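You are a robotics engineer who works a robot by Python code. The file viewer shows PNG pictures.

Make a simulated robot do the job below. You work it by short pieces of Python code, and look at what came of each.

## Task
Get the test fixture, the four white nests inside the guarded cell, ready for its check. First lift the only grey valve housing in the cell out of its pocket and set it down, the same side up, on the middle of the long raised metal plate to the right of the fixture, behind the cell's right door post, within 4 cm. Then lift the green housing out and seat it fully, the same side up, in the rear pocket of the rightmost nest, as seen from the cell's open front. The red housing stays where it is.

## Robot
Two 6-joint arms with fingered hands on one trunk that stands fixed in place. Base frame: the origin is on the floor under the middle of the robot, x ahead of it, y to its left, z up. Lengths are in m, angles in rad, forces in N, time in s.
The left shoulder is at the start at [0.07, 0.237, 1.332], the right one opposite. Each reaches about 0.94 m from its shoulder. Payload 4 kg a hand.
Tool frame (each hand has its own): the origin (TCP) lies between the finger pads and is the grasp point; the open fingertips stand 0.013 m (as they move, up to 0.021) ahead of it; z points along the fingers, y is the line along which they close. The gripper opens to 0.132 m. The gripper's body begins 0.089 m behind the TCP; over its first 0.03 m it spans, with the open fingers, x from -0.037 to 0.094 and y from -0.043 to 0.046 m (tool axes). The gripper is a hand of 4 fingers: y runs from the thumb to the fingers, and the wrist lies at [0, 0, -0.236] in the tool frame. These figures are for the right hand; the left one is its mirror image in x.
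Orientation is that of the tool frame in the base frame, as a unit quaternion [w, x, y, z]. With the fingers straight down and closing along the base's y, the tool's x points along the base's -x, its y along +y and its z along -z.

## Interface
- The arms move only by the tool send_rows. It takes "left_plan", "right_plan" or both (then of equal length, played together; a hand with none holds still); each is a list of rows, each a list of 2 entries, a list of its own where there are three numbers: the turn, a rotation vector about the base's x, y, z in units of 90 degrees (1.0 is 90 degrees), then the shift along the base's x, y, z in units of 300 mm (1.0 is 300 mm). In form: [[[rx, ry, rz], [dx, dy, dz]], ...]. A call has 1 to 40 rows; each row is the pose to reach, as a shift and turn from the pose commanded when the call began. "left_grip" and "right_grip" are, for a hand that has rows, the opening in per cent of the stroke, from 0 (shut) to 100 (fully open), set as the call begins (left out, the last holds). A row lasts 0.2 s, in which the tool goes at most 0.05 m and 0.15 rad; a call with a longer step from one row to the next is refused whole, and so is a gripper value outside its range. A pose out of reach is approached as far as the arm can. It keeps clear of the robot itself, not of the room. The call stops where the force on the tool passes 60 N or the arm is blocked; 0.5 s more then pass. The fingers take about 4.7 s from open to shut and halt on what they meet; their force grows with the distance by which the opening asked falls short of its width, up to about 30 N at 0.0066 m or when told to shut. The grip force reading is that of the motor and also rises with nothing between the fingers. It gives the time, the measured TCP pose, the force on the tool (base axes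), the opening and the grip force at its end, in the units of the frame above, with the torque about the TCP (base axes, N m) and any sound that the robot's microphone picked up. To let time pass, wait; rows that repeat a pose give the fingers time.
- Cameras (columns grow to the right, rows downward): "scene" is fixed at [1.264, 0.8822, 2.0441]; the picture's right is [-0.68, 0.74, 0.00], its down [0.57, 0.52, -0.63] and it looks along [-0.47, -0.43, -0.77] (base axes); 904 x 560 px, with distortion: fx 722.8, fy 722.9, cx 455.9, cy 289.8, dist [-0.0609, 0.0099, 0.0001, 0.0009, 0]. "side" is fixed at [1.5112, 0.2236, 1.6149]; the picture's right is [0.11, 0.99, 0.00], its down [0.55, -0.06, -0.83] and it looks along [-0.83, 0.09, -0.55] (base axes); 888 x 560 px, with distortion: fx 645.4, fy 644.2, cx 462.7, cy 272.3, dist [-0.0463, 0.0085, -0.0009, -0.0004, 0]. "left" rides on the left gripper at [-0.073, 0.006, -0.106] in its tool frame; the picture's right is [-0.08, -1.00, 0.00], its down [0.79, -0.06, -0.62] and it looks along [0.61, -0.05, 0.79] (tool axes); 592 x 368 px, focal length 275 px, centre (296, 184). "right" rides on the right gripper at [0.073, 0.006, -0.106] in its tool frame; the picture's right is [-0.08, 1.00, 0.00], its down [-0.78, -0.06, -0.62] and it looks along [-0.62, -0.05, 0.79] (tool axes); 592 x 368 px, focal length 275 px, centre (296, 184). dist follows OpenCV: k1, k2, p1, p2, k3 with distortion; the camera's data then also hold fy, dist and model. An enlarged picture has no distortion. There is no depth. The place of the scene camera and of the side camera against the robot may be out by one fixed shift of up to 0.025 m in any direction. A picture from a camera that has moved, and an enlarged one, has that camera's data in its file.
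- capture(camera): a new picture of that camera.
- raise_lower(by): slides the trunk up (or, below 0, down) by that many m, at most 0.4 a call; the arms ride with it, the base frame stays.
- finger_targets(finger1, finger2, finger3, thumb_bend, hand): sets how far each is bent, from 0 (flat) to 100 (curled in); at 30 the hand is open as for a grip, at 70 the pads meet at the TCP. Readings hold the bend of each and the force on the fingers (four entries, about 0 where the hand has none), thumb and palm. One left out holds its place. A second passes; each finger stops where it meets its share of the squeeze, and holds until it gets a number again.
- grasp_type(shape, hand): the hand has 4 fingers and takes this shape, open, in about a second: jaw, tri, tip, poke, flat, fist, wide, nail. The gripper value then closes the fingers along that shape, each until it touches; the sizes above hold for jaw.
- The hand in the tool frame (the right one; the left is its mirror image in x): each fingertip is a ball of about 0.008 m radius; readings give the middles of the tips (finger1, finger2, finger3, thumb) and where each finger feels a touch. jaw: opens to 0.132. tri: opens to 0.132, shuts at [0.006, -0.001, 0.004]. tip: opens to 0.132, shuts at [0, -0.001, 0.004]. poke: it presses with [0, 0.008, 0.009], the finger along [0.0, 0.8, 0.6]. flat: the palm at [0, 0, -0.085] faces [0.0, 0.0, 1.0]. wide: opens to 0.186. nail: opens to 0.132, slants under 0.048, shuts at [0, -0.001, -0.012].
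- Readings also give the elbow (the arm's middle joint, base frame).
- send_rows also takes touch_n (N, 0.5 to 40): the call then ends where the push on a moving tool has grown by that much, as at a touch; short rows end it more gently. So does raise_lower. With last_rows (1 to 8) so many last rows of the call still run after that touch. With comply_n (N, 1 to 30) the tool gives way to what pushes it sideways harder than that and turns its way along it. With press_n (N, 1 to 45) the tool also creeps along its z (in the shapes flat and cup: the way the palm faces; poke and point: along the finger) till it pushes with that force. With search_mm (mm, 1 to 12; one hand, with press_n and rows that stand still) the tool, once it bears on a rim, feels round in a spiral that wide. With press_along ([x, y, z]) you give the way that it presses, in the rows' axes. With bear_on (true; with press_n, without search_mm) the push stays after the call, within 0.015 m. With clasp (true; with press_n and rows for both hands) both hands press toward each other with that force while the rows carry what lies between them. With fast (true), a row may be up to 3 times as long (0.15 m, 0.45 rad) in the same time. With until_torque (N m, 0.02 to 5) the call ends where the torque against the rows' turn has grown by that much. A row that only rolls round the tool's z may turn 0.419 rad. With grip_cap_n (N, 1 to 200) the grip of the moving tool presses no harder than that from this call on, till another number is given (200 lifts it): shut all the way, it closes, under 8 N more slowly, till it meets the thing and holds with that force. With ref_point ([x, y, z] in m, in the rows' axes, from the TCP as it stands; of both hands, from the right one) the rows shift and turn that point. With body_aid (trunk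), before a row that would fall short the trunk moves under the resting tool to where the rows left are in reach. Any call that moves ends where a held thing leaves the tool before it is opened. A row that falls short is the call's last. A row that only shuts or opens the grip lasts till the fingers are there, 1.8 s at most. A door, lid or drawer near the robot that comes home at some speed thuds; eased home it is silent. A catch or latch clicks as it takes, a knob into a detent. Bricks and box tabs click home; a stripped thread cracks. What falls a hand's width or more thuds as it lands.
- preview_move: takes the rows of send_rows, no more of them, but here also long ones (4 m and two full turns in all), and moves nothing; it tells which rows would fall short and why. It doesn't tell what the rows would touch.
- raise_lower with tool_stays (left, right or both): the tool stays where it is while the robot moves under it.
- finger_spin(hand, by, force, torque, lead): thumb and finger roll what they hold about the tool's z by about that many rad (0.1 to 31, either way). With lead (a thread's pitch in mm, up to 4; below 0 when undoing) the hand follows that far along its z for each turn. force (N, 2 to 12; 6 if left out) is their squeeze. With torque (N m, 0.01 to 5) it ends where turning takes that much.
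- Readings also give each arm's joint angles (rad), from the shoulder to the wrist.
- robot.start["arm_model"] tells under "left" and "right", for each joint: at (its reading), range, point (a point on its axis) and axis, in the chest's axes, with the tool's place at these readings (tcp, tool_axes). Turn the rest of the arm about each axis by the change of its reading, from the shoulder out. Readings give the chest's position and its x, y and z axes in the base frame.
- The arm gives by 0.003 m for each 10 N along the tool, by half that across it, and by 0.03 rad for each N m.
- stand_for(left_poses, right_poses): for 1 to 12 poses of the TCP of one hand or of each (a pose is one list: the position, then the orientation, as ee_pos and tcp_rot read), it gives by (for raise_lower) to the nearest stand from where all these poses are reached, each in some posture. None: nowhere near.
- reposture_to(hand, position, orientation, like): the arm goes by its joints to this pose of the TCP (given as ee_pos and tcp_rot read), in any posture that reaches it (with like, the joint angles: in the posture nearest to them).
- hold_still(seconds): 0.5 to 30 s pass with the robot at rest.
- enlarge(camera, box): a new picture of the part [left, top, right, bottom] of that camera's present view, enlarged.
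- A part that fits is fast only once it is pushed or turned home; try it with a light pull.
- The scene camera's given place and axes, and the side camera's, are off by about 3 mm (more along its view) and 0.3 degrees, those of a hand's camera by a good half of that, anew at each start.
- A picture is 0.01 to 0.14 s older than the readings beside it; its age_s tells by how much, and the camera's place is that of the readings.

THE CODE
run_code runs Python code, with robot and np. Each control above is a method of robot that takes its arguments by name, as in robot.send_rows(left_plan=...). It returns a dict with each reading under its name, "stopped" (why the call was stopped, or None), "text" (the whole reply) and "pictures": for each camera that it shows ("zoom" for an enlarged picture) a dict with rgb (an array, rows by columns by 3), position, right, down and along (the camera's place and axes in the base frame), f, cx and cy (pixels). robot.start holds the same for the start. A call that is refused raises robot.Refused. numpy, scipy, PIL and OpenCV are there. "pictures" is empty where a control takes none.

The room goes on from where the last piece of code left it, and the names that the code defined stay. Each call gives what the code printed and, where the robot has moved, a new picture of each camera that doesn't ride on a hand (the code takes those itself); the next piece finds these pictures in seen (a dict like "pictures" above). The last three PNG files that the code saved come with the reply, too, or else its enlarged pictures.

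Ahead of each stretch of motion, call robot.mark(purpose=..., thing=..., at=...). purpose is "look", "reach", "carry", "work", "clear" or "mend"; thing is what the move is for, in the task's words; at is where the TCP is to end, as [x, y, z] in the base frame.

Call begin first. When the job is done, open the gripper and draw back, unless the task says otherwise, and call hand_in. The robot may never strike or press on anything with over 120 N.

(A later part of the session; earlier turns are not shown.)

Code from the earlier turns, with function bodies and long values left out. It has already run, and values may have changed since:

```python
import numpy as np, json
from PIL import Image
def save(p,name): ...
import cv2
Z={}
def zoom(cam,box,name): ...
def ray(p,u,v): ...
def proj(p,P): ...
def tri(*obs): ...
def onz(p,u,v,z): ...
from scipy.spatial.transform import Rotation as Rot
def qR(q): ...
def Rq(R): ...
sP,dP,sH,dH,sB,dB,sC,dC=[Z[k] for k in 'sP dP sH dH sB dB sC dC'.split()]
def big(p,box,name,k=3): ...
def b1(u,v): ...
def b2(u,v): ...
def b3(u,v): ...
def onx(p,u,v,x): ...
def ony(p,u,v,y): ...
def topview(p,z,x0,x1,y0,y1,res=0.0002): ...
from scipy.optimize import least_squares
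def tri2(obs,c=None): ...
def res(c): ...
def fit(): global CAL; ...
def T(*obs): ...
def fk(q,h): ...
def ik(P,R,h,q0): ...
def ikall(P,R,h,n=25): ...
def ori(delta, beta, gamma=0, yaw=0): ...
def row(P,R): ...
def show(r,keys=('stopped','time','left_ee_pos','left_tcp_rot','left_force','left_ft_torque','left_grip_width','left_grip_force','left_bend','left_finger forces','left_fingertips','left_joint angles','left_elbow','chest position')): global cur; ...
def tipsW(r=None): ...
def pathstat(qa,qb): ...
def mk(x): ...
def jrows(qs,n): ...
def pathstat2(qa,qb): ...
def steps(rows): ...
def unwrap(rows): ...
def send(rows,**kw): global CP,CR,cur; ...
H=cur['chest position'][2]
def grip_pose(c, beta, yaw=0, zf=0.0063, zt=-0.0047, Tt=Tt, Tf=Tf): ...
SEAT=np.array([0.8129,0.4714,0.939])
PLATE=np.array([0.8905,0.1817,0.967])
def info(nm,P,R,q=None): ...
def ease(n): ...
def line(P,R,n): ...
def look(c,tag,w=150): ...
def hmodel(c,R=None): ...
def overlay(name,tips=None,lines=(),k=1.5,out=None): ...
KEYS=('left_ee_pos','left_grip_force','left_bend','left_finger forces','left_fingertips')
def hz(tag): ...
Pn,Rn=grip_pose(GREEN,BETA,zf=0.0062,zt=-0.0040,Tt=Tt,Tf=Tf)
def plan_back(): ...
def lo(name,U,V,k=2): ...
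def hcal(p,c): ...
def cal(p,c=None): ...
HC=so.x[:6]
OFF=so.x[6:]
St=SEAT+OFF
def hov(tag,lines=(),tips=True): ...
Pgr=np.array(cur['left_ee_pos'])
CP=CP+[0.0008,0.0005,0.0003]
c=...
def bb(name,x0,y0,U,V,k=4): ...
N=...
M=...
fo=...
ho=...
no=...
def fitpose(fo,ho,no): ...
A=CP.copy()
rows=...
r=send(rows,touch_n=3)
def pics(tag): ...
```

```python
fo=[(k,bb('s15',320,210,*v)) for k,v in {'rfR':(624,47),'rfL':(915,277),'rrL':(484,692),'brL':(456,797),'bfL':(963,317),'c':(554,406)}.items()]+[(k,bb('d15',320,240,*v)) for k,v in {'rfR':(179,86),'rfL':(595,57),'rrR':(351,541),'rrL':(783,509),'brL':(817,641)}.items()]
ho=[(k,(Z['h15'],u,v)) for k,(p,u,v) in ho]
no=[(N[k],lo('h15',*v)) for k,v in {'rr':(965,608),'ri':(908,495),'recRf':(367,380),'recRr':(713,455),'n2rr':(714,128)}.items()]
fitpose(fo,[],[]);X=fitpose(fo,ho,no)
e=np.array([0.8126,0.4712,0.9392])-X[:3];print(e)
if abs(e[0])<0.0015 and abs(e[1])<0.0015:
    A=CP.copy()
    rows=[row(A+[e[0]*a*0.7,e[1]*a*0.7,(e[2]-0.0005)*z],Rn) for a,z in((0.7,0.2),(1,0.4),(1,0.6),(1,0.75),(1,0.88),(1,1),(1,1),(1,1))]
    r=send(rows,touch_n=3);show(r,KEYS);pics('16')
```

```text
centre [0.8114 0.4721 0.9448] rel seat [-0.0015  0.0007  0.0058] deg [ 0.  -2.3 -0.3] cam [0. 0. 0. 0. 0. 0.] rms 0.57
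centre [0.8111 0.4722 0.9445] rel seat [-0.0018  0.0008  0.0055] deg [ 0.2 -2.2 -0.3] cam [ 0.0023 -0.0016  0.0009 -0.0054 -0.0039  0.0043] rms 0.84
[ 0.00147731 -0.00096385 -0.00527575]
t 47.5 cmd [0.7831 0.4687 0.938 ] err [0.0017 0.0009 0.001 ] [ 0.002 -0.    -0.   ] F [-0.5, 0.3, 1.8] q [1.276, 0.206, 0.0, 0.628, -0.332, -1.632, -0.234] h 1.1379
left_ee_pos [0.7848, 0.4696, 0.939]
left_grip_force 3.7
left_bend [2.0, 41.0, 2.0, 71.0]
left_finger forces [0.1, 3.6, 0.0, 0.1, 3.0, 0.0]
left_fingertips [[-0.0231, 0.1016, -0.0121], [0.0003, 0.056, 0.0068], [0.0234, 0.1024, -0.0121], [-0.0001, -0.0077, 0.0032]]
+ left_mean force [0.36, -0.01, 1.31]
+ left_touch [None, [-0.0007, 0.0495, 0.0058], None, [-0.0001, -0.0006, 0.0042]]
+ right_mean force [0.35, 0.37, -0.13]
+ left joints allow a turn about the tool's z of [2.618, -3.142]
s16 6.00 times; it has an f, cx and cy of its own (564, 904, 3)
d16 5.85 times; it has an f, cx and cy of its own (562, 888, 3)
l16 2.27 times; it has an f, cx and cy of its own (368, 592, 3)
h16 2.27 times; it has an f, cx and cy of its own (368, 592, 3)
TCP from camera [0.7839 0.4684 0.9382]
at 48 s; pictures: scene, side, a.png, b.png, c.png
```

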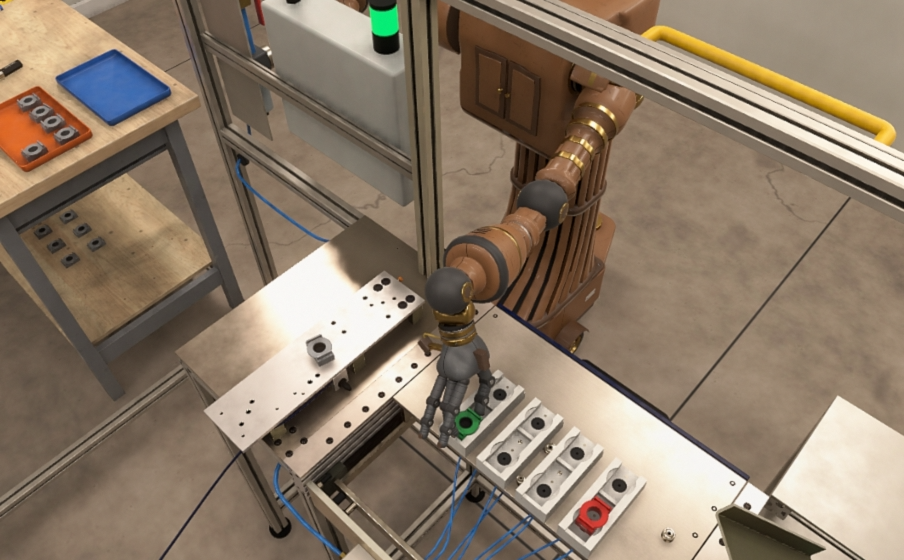

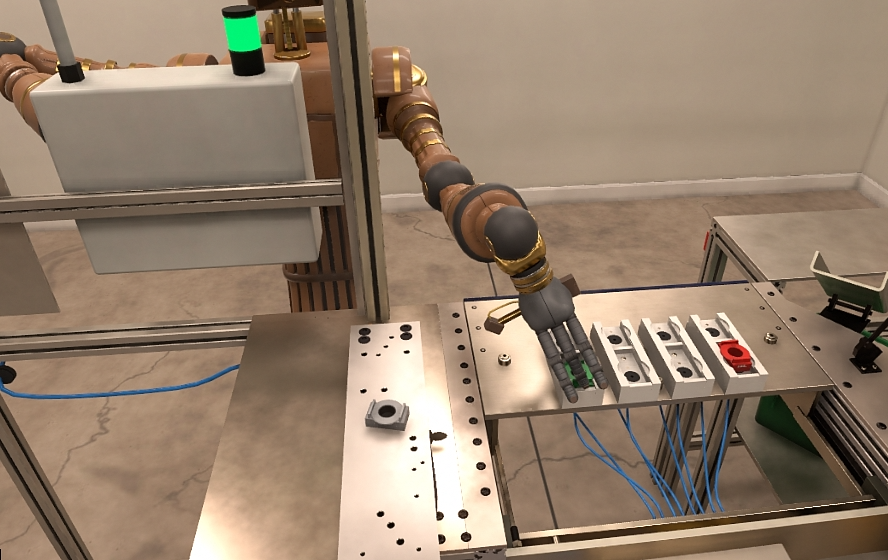

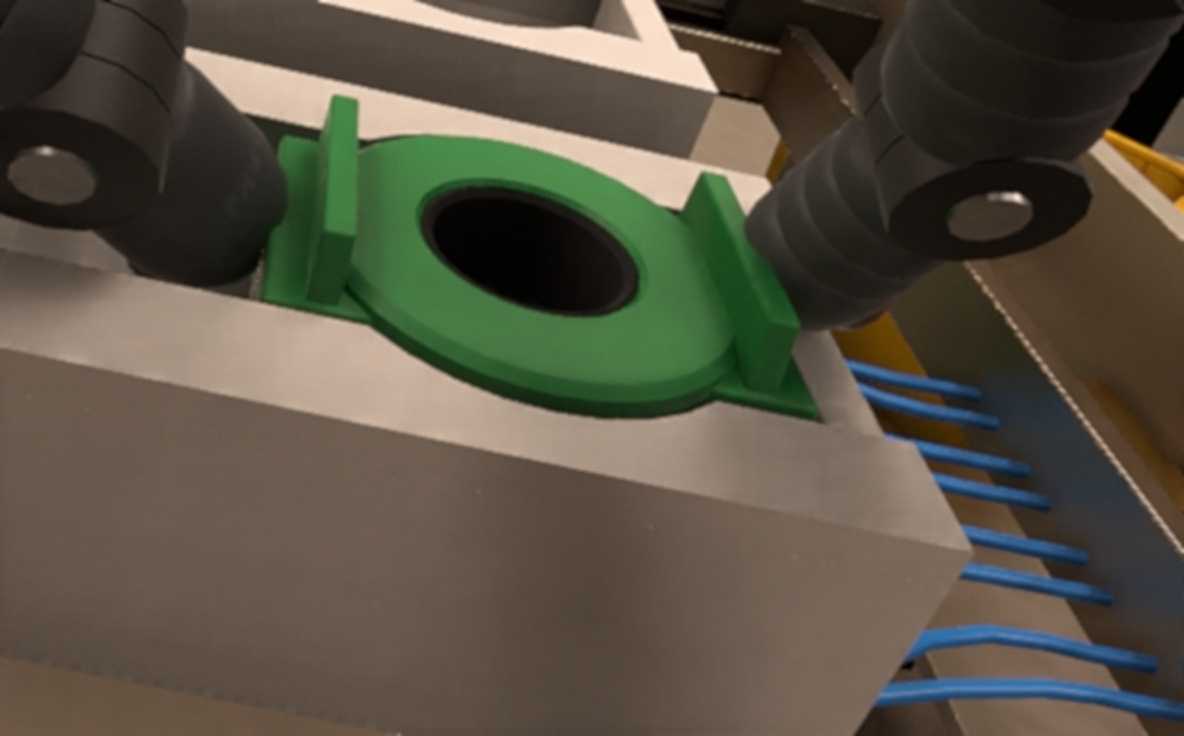

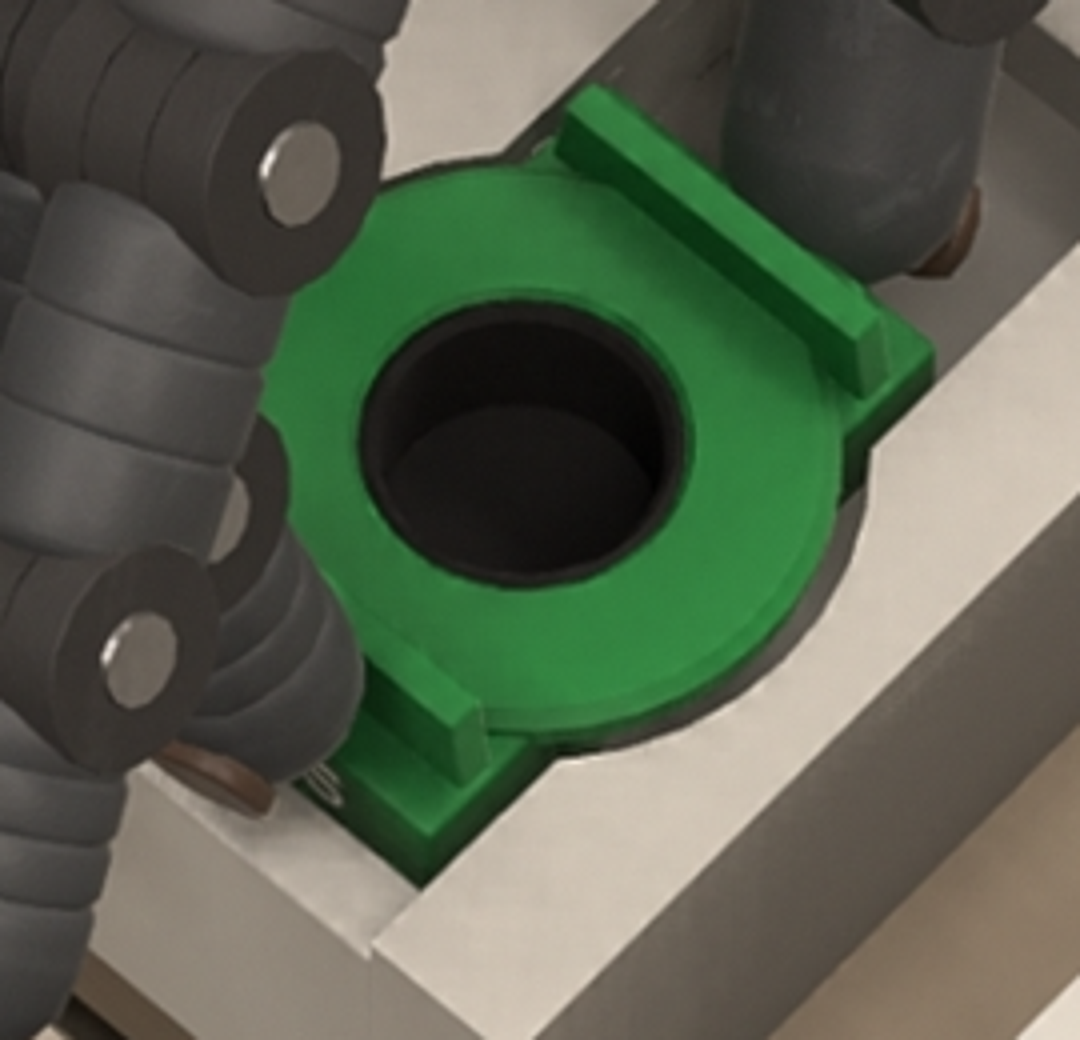

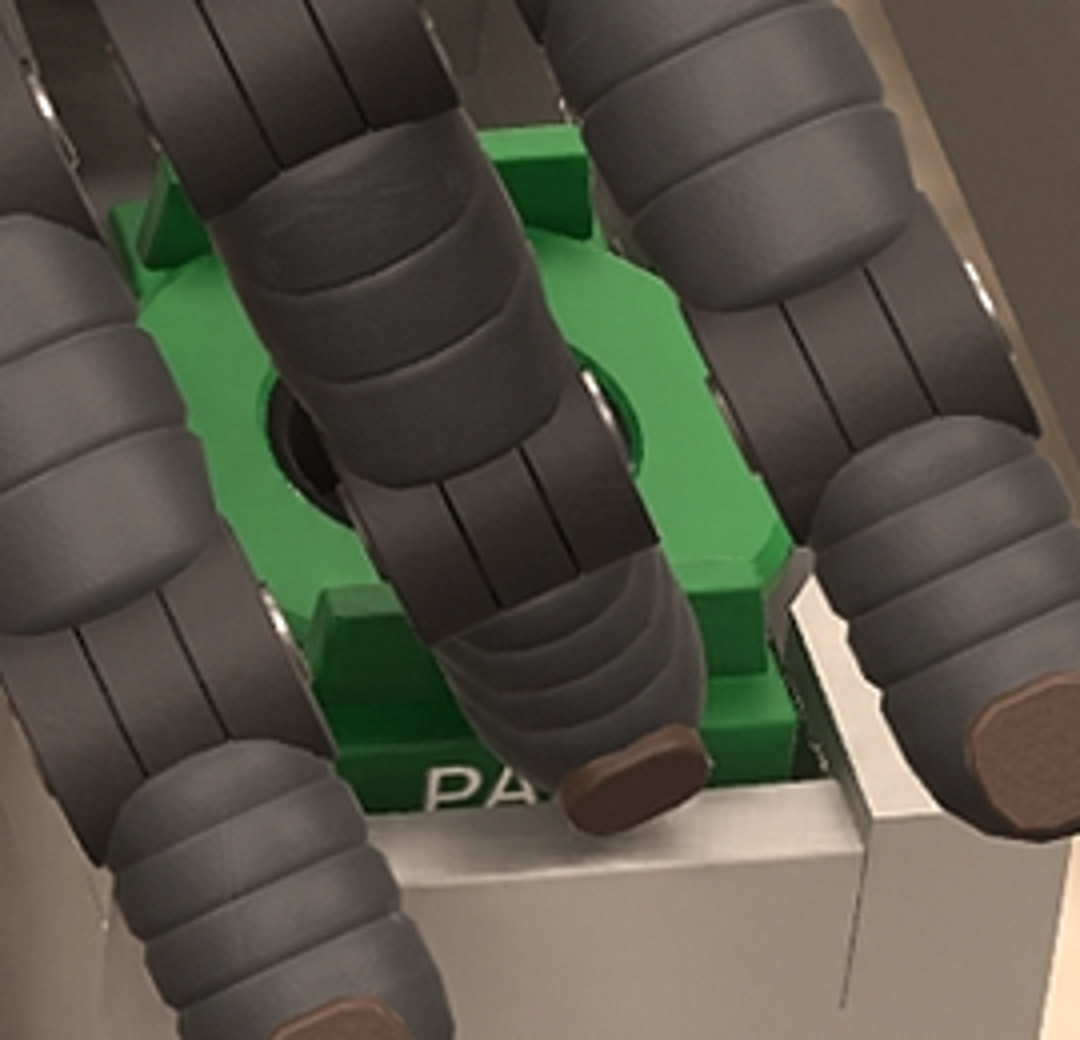

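```python
fo=[(k,bb('s16',320,210,*v)) for k,v in {'rfR':(594,82),'rfL':(884,315),'rrL':(454,727),'brL':(428,838),'bfL':(934,352),'c':(523,443)}.items()]+[(k,bb('d16',320,240,*v)) for k,v in {'rfL':(575,124),'rrR':(329,617),'rrL':(762,588),'brL':(795,717)}.items()]
ho=[(k,lo('h16',*v)) for k,v in {'rfR':(325,232),'rfL':(334,96),'rrR':(799,326),'rrL':(723,176),'bfR':(262,300),'bfL':(282,137)}.items()]
no=[(N[k],lo('h16',*v)) for k,v in {'rr':(973,551),'ri':(914,443),'n2rr':(719,94)}.items()]
X=fitpose(fo,ho,no)
robot.mark(purpose='clear',thing='green housing',at=[float(a) for a in CP+[0,0,0.05]])
r=robot.finger_targets(finger2=36,thumb_bend=68.8,hand='left');show(r,KEYS);pics('17')
```

```text
centre [0.8129 0.4709 0.9399] rel seat [-0.     -0.0005  0.0009] deg [ 0.3 -1.7 -0.3] cam [ 0.0003 -0.0015  0.0017 -0.0048 -0.003   0.0027] rms 0.8
left_ee_pos [0.7848, 0.4698, 0.9381]
left_grip_force 0.5
left_bend [2.0, 37.0, 2.0, 70.0]
left_finger forces [0.0, 0.1, 0.0, 0.0, 0.4, 0.1]
left_fingertips [[-0.0231, 0.1016, -0.0121], [-0.0006, 0.0636, 0.0057], [0.0234, 0.1024, -0.0121], [0.0003, -0.0095, 0.0037]]
+ left_mean force [-0.18, -0.05, 1.37]
+ left_touch [None, None, None, [-0.0052, -0.0086, 0.013]]
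+ right_mean force [-0.05, 0.1, 0.33]
s17 6.00 times; it has an f, cx and cy of its own (564, 904, 3)
d17 5.85 times; it has an f, cx and cy of its own (562, 888, 3)
l17 2.27 times; it has an f, cx and cy of its own (368, 592, 3)
h17 2.27 times; it has an f, cx and cy of its own (368, 592, 3)
TCP from camera [0.7842 0.469  0.9367]
at 49 s; pictures: scene, side, a.png, b.png, c.png
```

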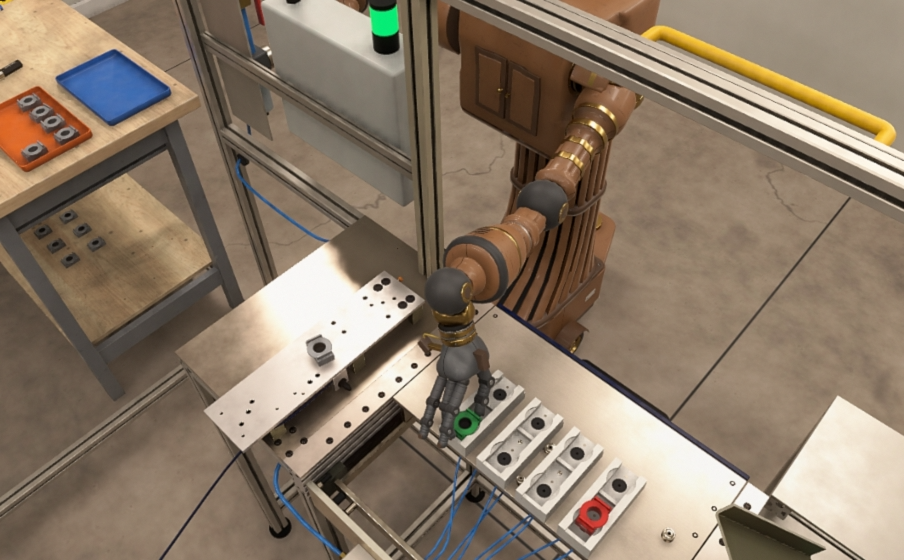

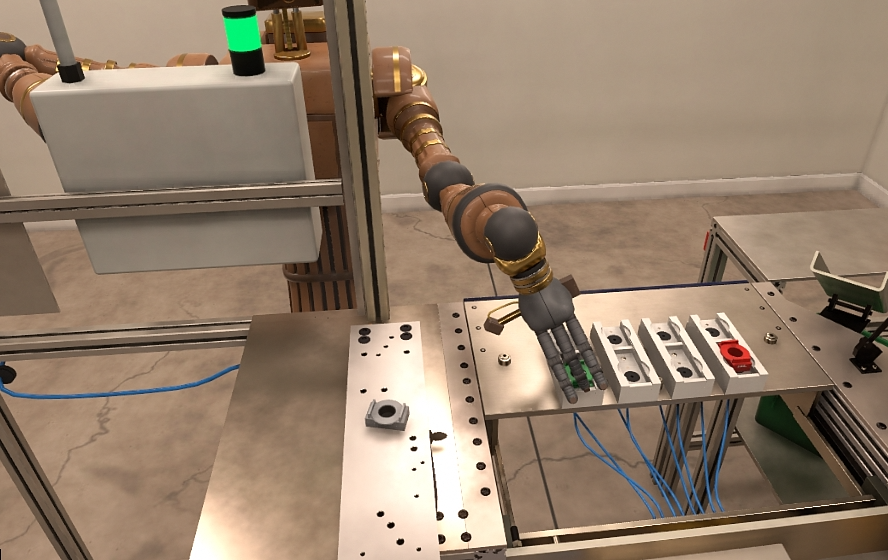

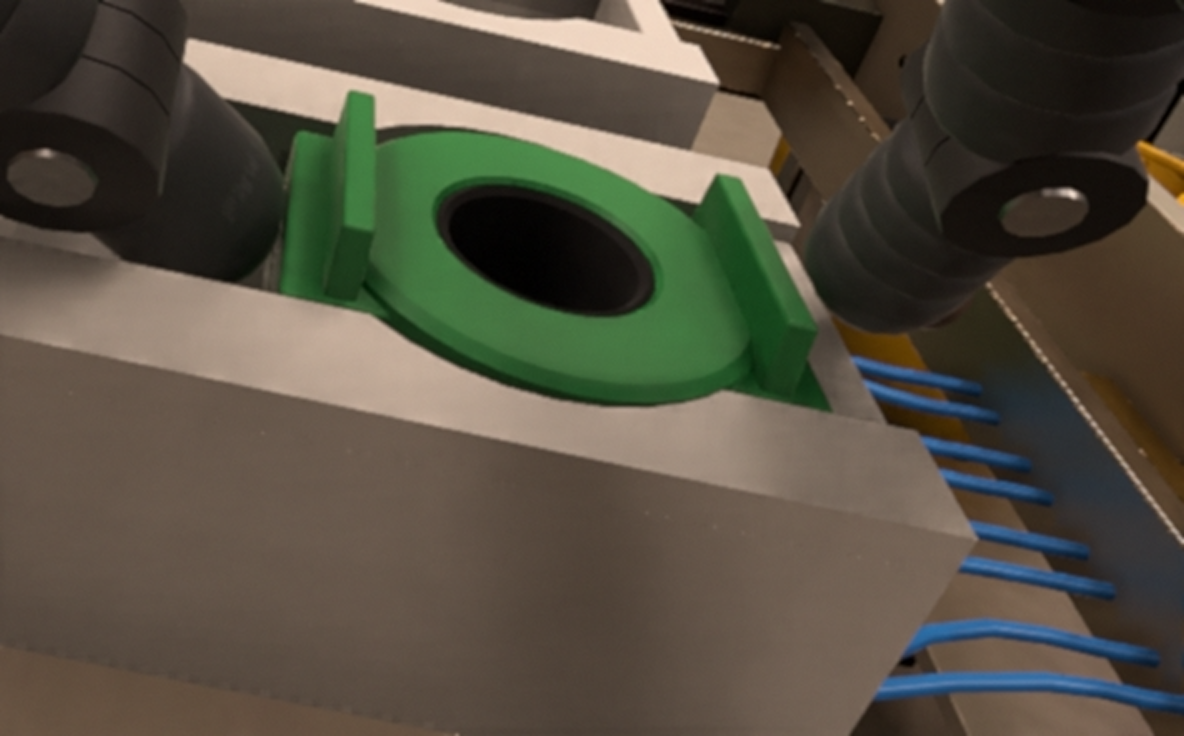

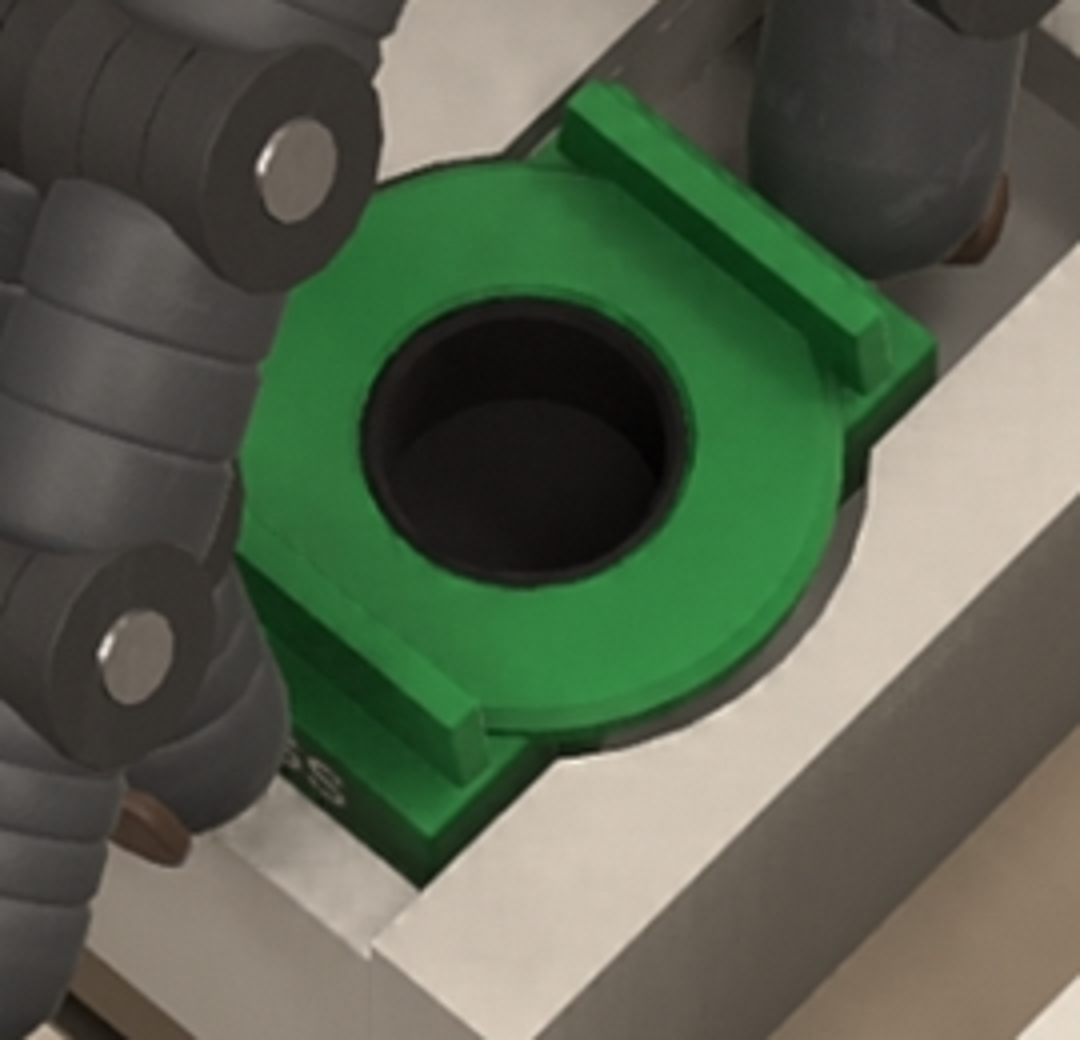

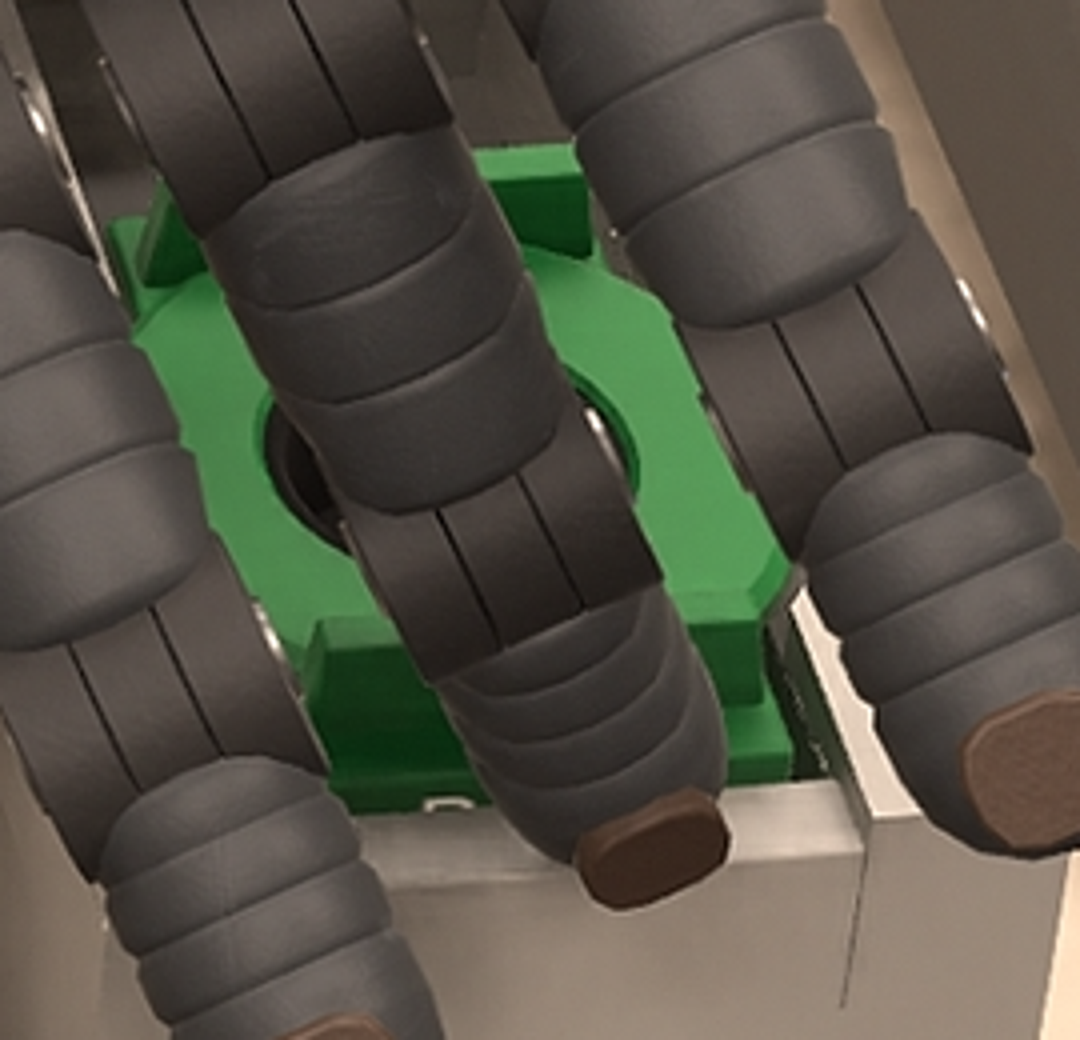

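```python
ho=[(k,lo('h17',*v)) for k,v in {'rfR':(343,226),'rfL':(350,92),'rrR':(815,329),'rrL':(739,178),'bfR':(280,294),'bfL':(297,132)}.items()]
no=[(N[k],lo('h17',*v)) for k,v in {'rr':(978,539),'ri':(918,433),'n2rr':(720,84),'recRr':(722,390),'rl':(767,168)}.items()]
fo=[(k,bb('d17',320,240,*v)) for k,v in {'rfL':(574,144),'rrR':(325,649),'rrL':(759,620),'brL':(792,748)}.items()]
X=fitpose(fo,ho,no)
pics('18')
for n in('s18','d18'): overlay(n,None,hmodel(X[:3],Rot.from_rotvec(X[3:6])),k=1.5)
Image.open('a.png').save('a2.png')
```

```text
centre [0.8139 0.4705 0.9392] rel seat [ 0.001  -0.0009  0.0002] deg [ 0.3 -0.3 -0.5] cam [ 0.0012 -0.0009  0.0005 -0.0022 -0.0045  0.0024] rms 0.71
s18 6.00 times; it has an f, cx and cy of its own (564, 904, 3)
d18 5.85 times; it has an f, cx and cy of its own (562, 888, 3)
l18 2.27 times; it has an f, cx and cy of its own (368, 592, 3)
h18 2.27 times; it has an f, cx and cy of its own (368, 592, 3)
TCP from camera [0.7842 0.469  0.9367]
at 49 s; pictures: os18.png, od18.png, a2.png
```

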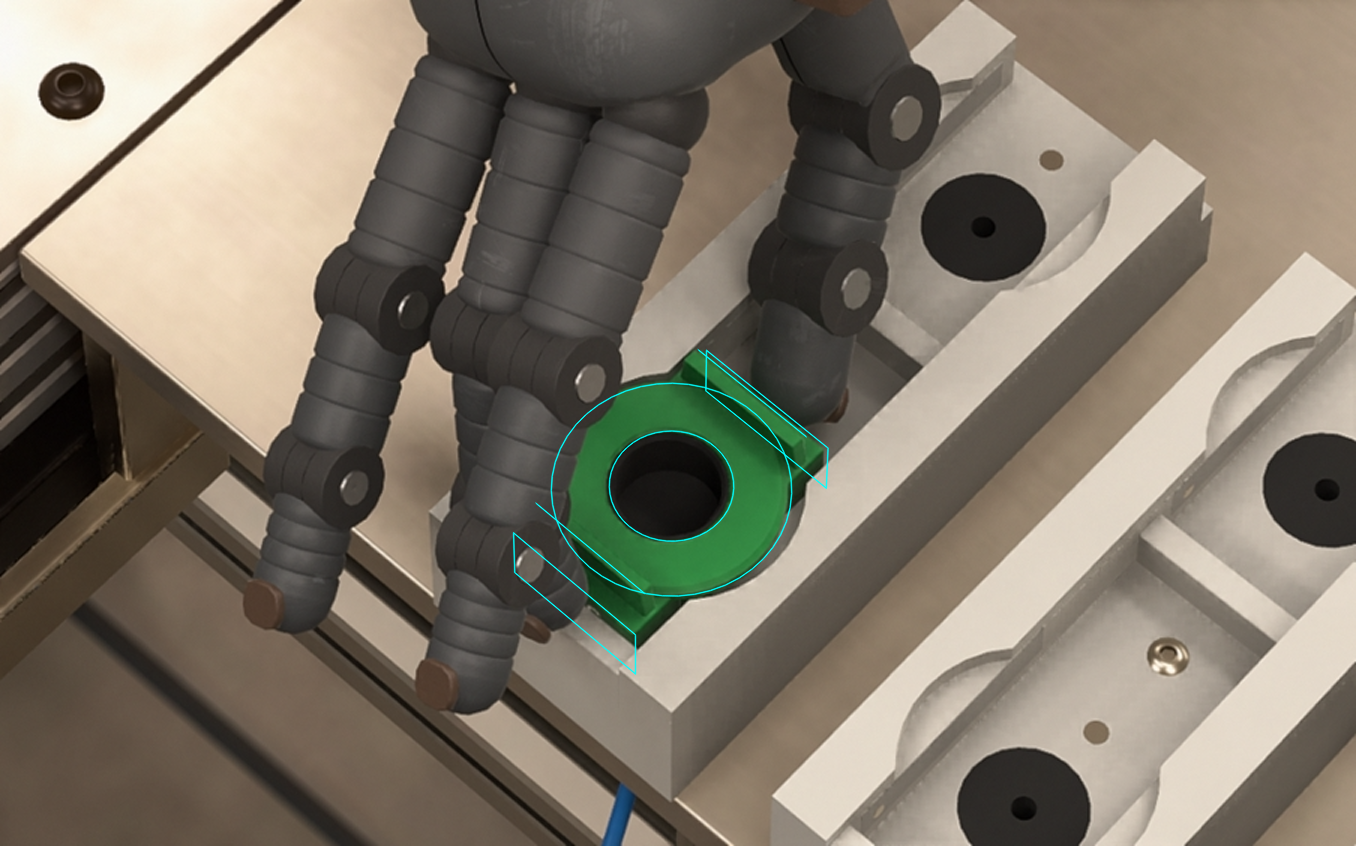

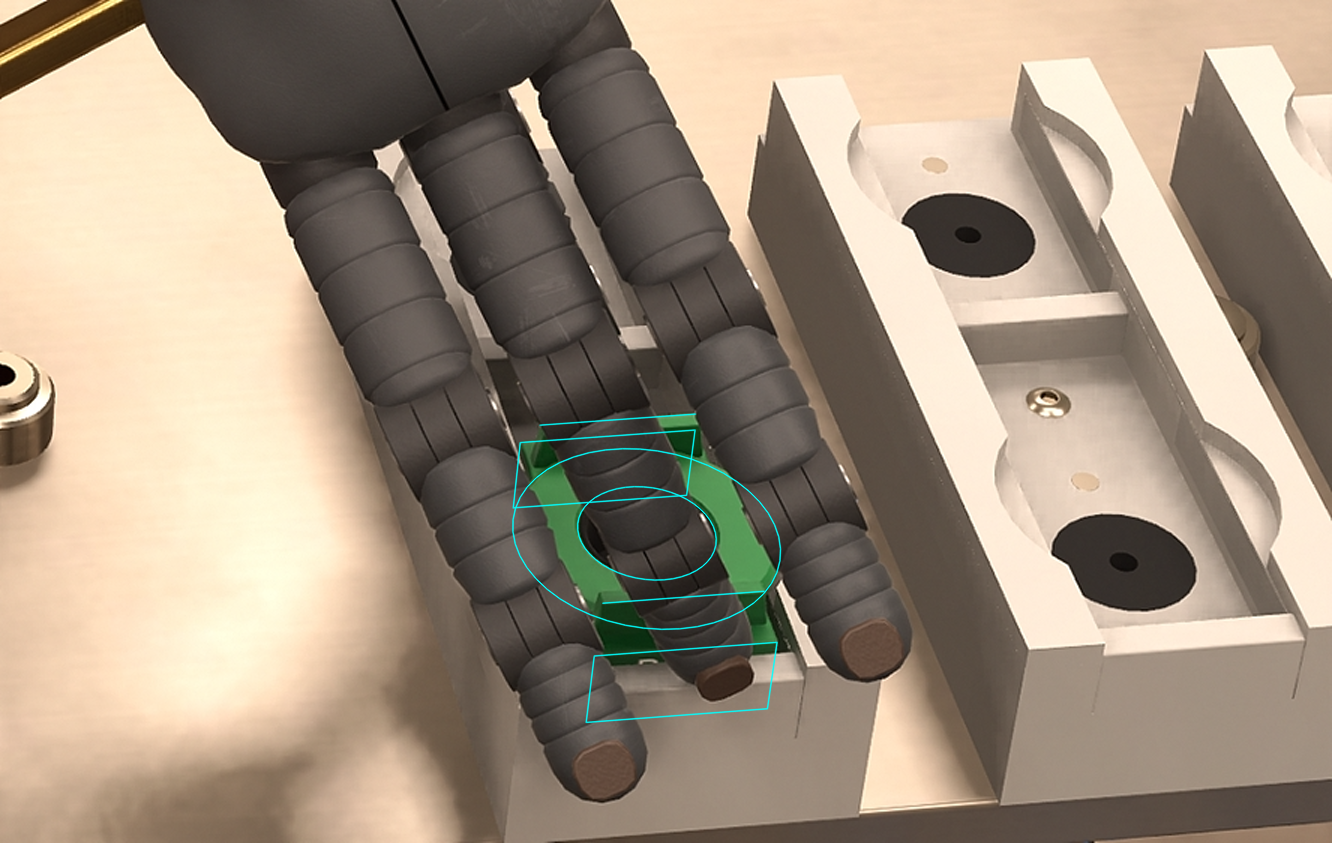

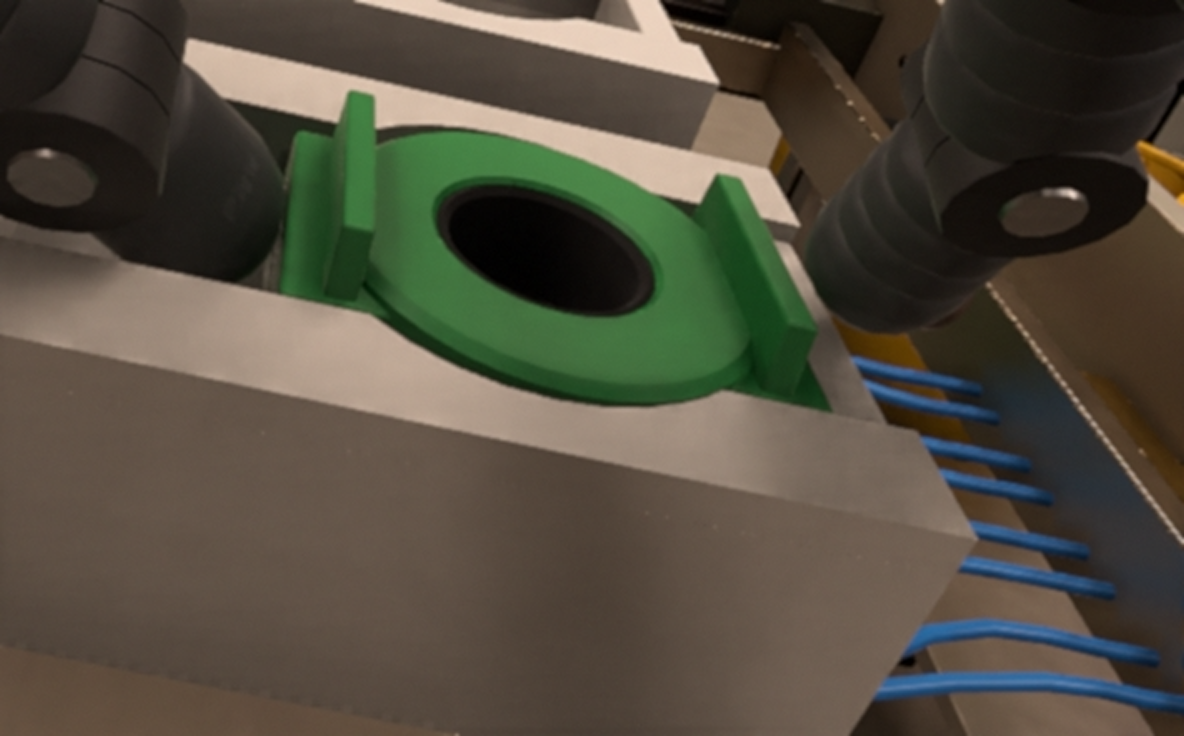

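```python
qe=np.array([0.66,0.40,0,1.85,-0.3,-1.8,-0.4]);Pe,Re,pts=fk(qe,H);print(Pe,pts[[3,5]],(Re*Rn.inv()).magnitude())
robot.mark(purpose='clear',thing='green housing',at=[float(a) for a in Pe])
A=CP.copy()
rows=[row(A+[x,0,z],Rn) for x,z in((-0.001,0.003),(-0.002,0.008),(-0.002,0.016),(-0.002,0.027),(-0.003,0.039),(-0.006,0.05))]
pv=robot.preview_move(left_plan=rows+[row(Pe,Re)])['text'];print(pv)
assert pv.startswith('every') and Pe[2]>1.0
r=send(rows);print(r['left_finger forces'])
if r['stopped'] is None:
    r=send(line(Pe,Re,12),left_grip=100);show(r)
zoom('scene',[410,375,560,469],'sE');zoom('side',[510,330,658,423],'dE');zoom('side',[315,368,463,461],'dF')
```

```text
[0.64647815 0.50209935 1.01168368] [[0.29779582 0.37630997 0.89659496]
 [0.52780484 0.35137524 1.14982814]] 0.5019058024819151
every row is in reach
left fingertips at the last pose, as now bent (base frame): [[0.731, 0.452, 1.049], [0.704, 0.49, 1.037], [0.725, 0.485, 1.08], [0.641, 0.507, 1.007]]
t 50.7 cmd [0.7771 0.4687 0.988 ] err [0.0002 0.0013 0.0008] [ 0.001  0.001 -0.   ] F [-0.4, -0.7, 0.2] q [1.325, 0.209, 0.0, 0.681, -0.34, -1.723, -0.276] h 1.1378
[0.0, 0.1, 0.0, 0.0, 0.0, 0.0]
t 53.4 cmd [0.6465 0.5021 1.0117] err [0.0005 0.0006 0.0002] [-0.003  0.001 -0.003] F [0.5, -0.2, -0.1] q [0.668, 0.401, 0.0, 1.843, -0.295, -1.801, -0.401] h 1.1379
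stopped None
time 53.4
left_ee_pos [0.647, 0.5027, 1.0119]
left_tcp_rot [-0.072, 0.657, 0.602, 0.449]
left_force [0.5, -0.2, -0.1]
left_ft_torque [0.01, 0.0, -0.03]
left_grip_width 0.1316
left_grip_force 0.0
left_bend [2.0, 30.0, 2.0, 30.0]
left_finger forces [0.0, 0.0, 0.1, 0.0, 0.0, 0.1]
left_fingertips [[-0.0231, 0.1016, -0.0121], [0.0, 0.0742, 0.0064], [0.0234, 0.1024, -0.0121], [0.0007, -0.0767, 0.0036]]
left_joint angles [0.668, 0.401, 0.0, 1.843, -0.295, -1.801, -0.401]
left_elbow [0.2995, 0.3793, 0.8997]
chest position [-0.0002, 0.0003, 1.1379]
+ left joints allow a turn about the tool's z of [2.618, -3.316]
sE 5.96 times; it has an f, cx and cy of its own (564, 904, 3)
dE 5.94 times; it has an f, cx and cy of its own (562, 888, 3)
dF 5.95 times; it has an f, cx and cy of its own (562, 888, 3)
at 53 s; pictures: scene, side, sE.png, dE.png, dF.png
```

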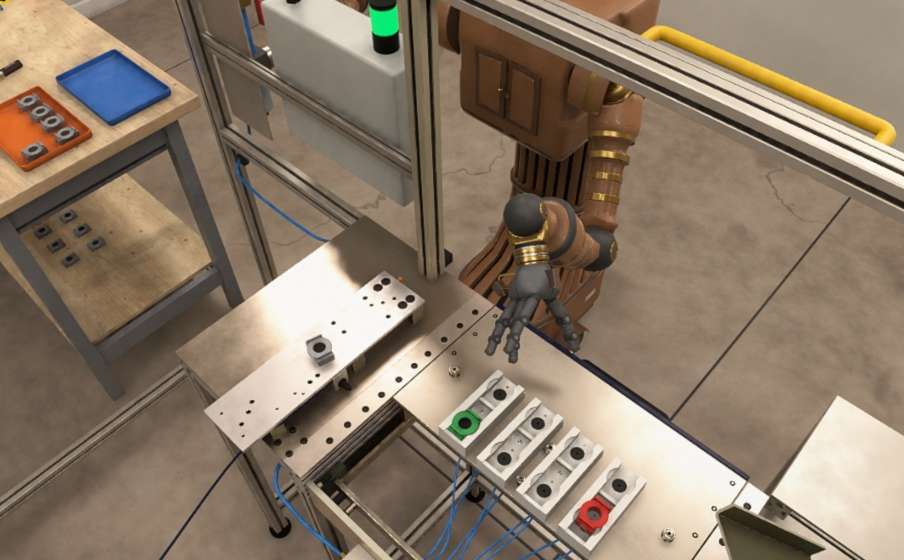

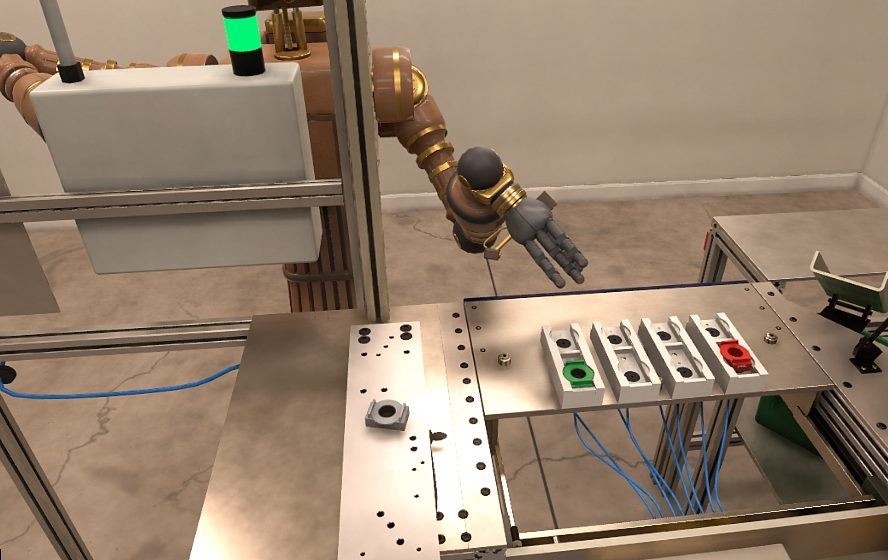

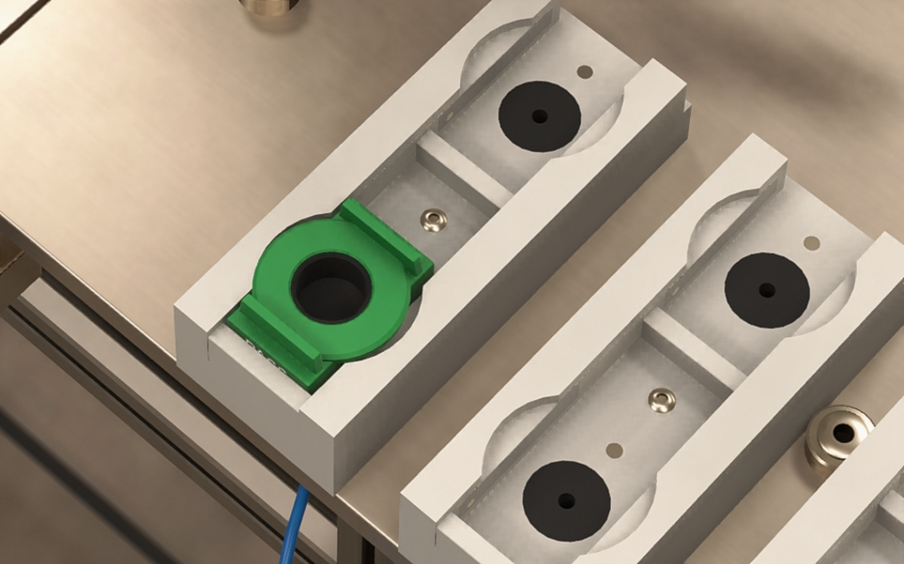

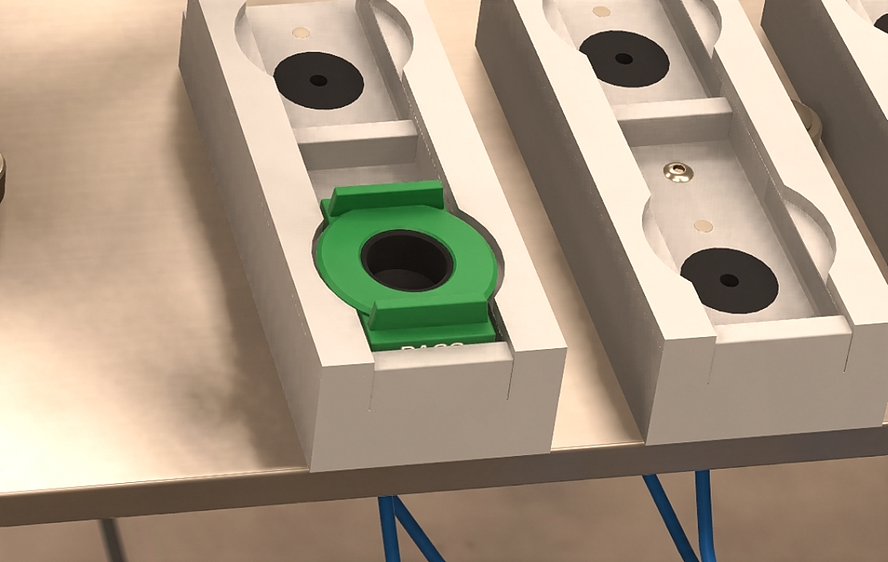

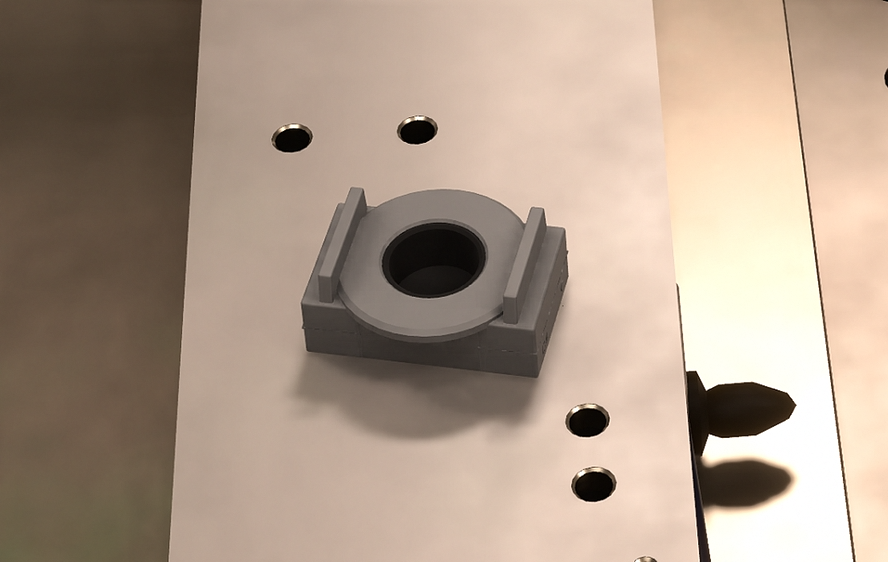

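```python
print('green',T((Z['sE'],331,288),(Z['dE'],407,261)),'pad',N['pad'],'nest top',N['rr'][2])
g=onz(cal(Z['dF']),434,260,0.967);print('grey',g,'from plate middle',np.linalg.norm((g-PLATE)[:2]))
zoom('side',[660,310,808,403],'dC2')
m=lambda p:np.argwhere((p['rgb'][...,0].astype(int)>2*p['rgb'][...,1].astype(int))&(p['rgb'][...,0]>90)).mean(0)
print('red px',m(Z['dC']),m(Z['dC2']))
```

```text
green (array([0.8149, 0.4705, 0.9397]), 0.0) pad [0.8129 0.4714 0.9225] nest top 0.9386
grey [0.8892 0.1837 0.967 ] from plate middle 0.0023853720883752964
dC2 5.82 times; it has an f, cx and cy of its own (562, 888, 3)
red px [272.33427291 451.59100781] [272.39830703 451.50471546]
at 53 s; pictures: dC2.png
```

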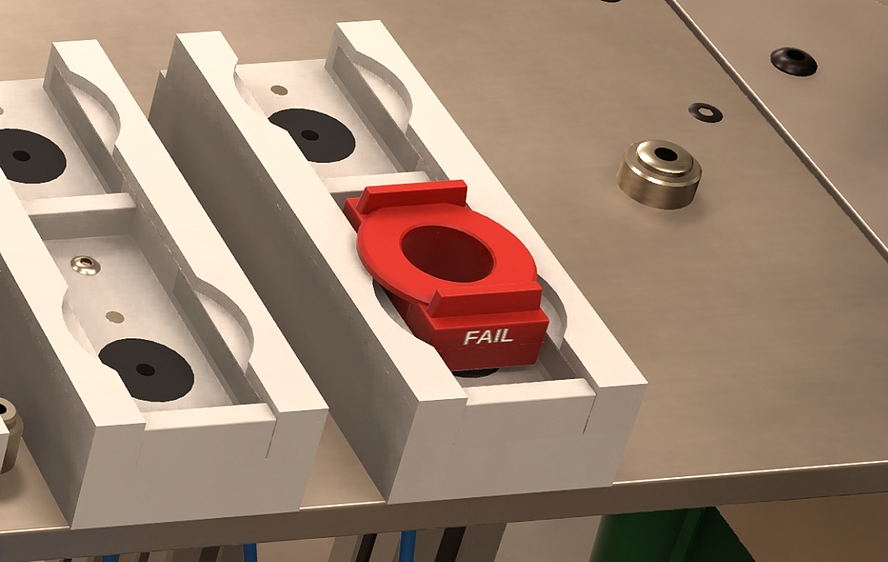

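```python
big(Z['sE'],(200,170,470,420),'b.png',4);big(Z['dE'],(280,150,550,400),'c.png',4)
p=robot.capture(camera='left')['pictures']['left'];print(proj(p,St))
```

```text
[[  98.90853335 -104.56017748]]
at 53 s; pictures: b.png, c.png
```

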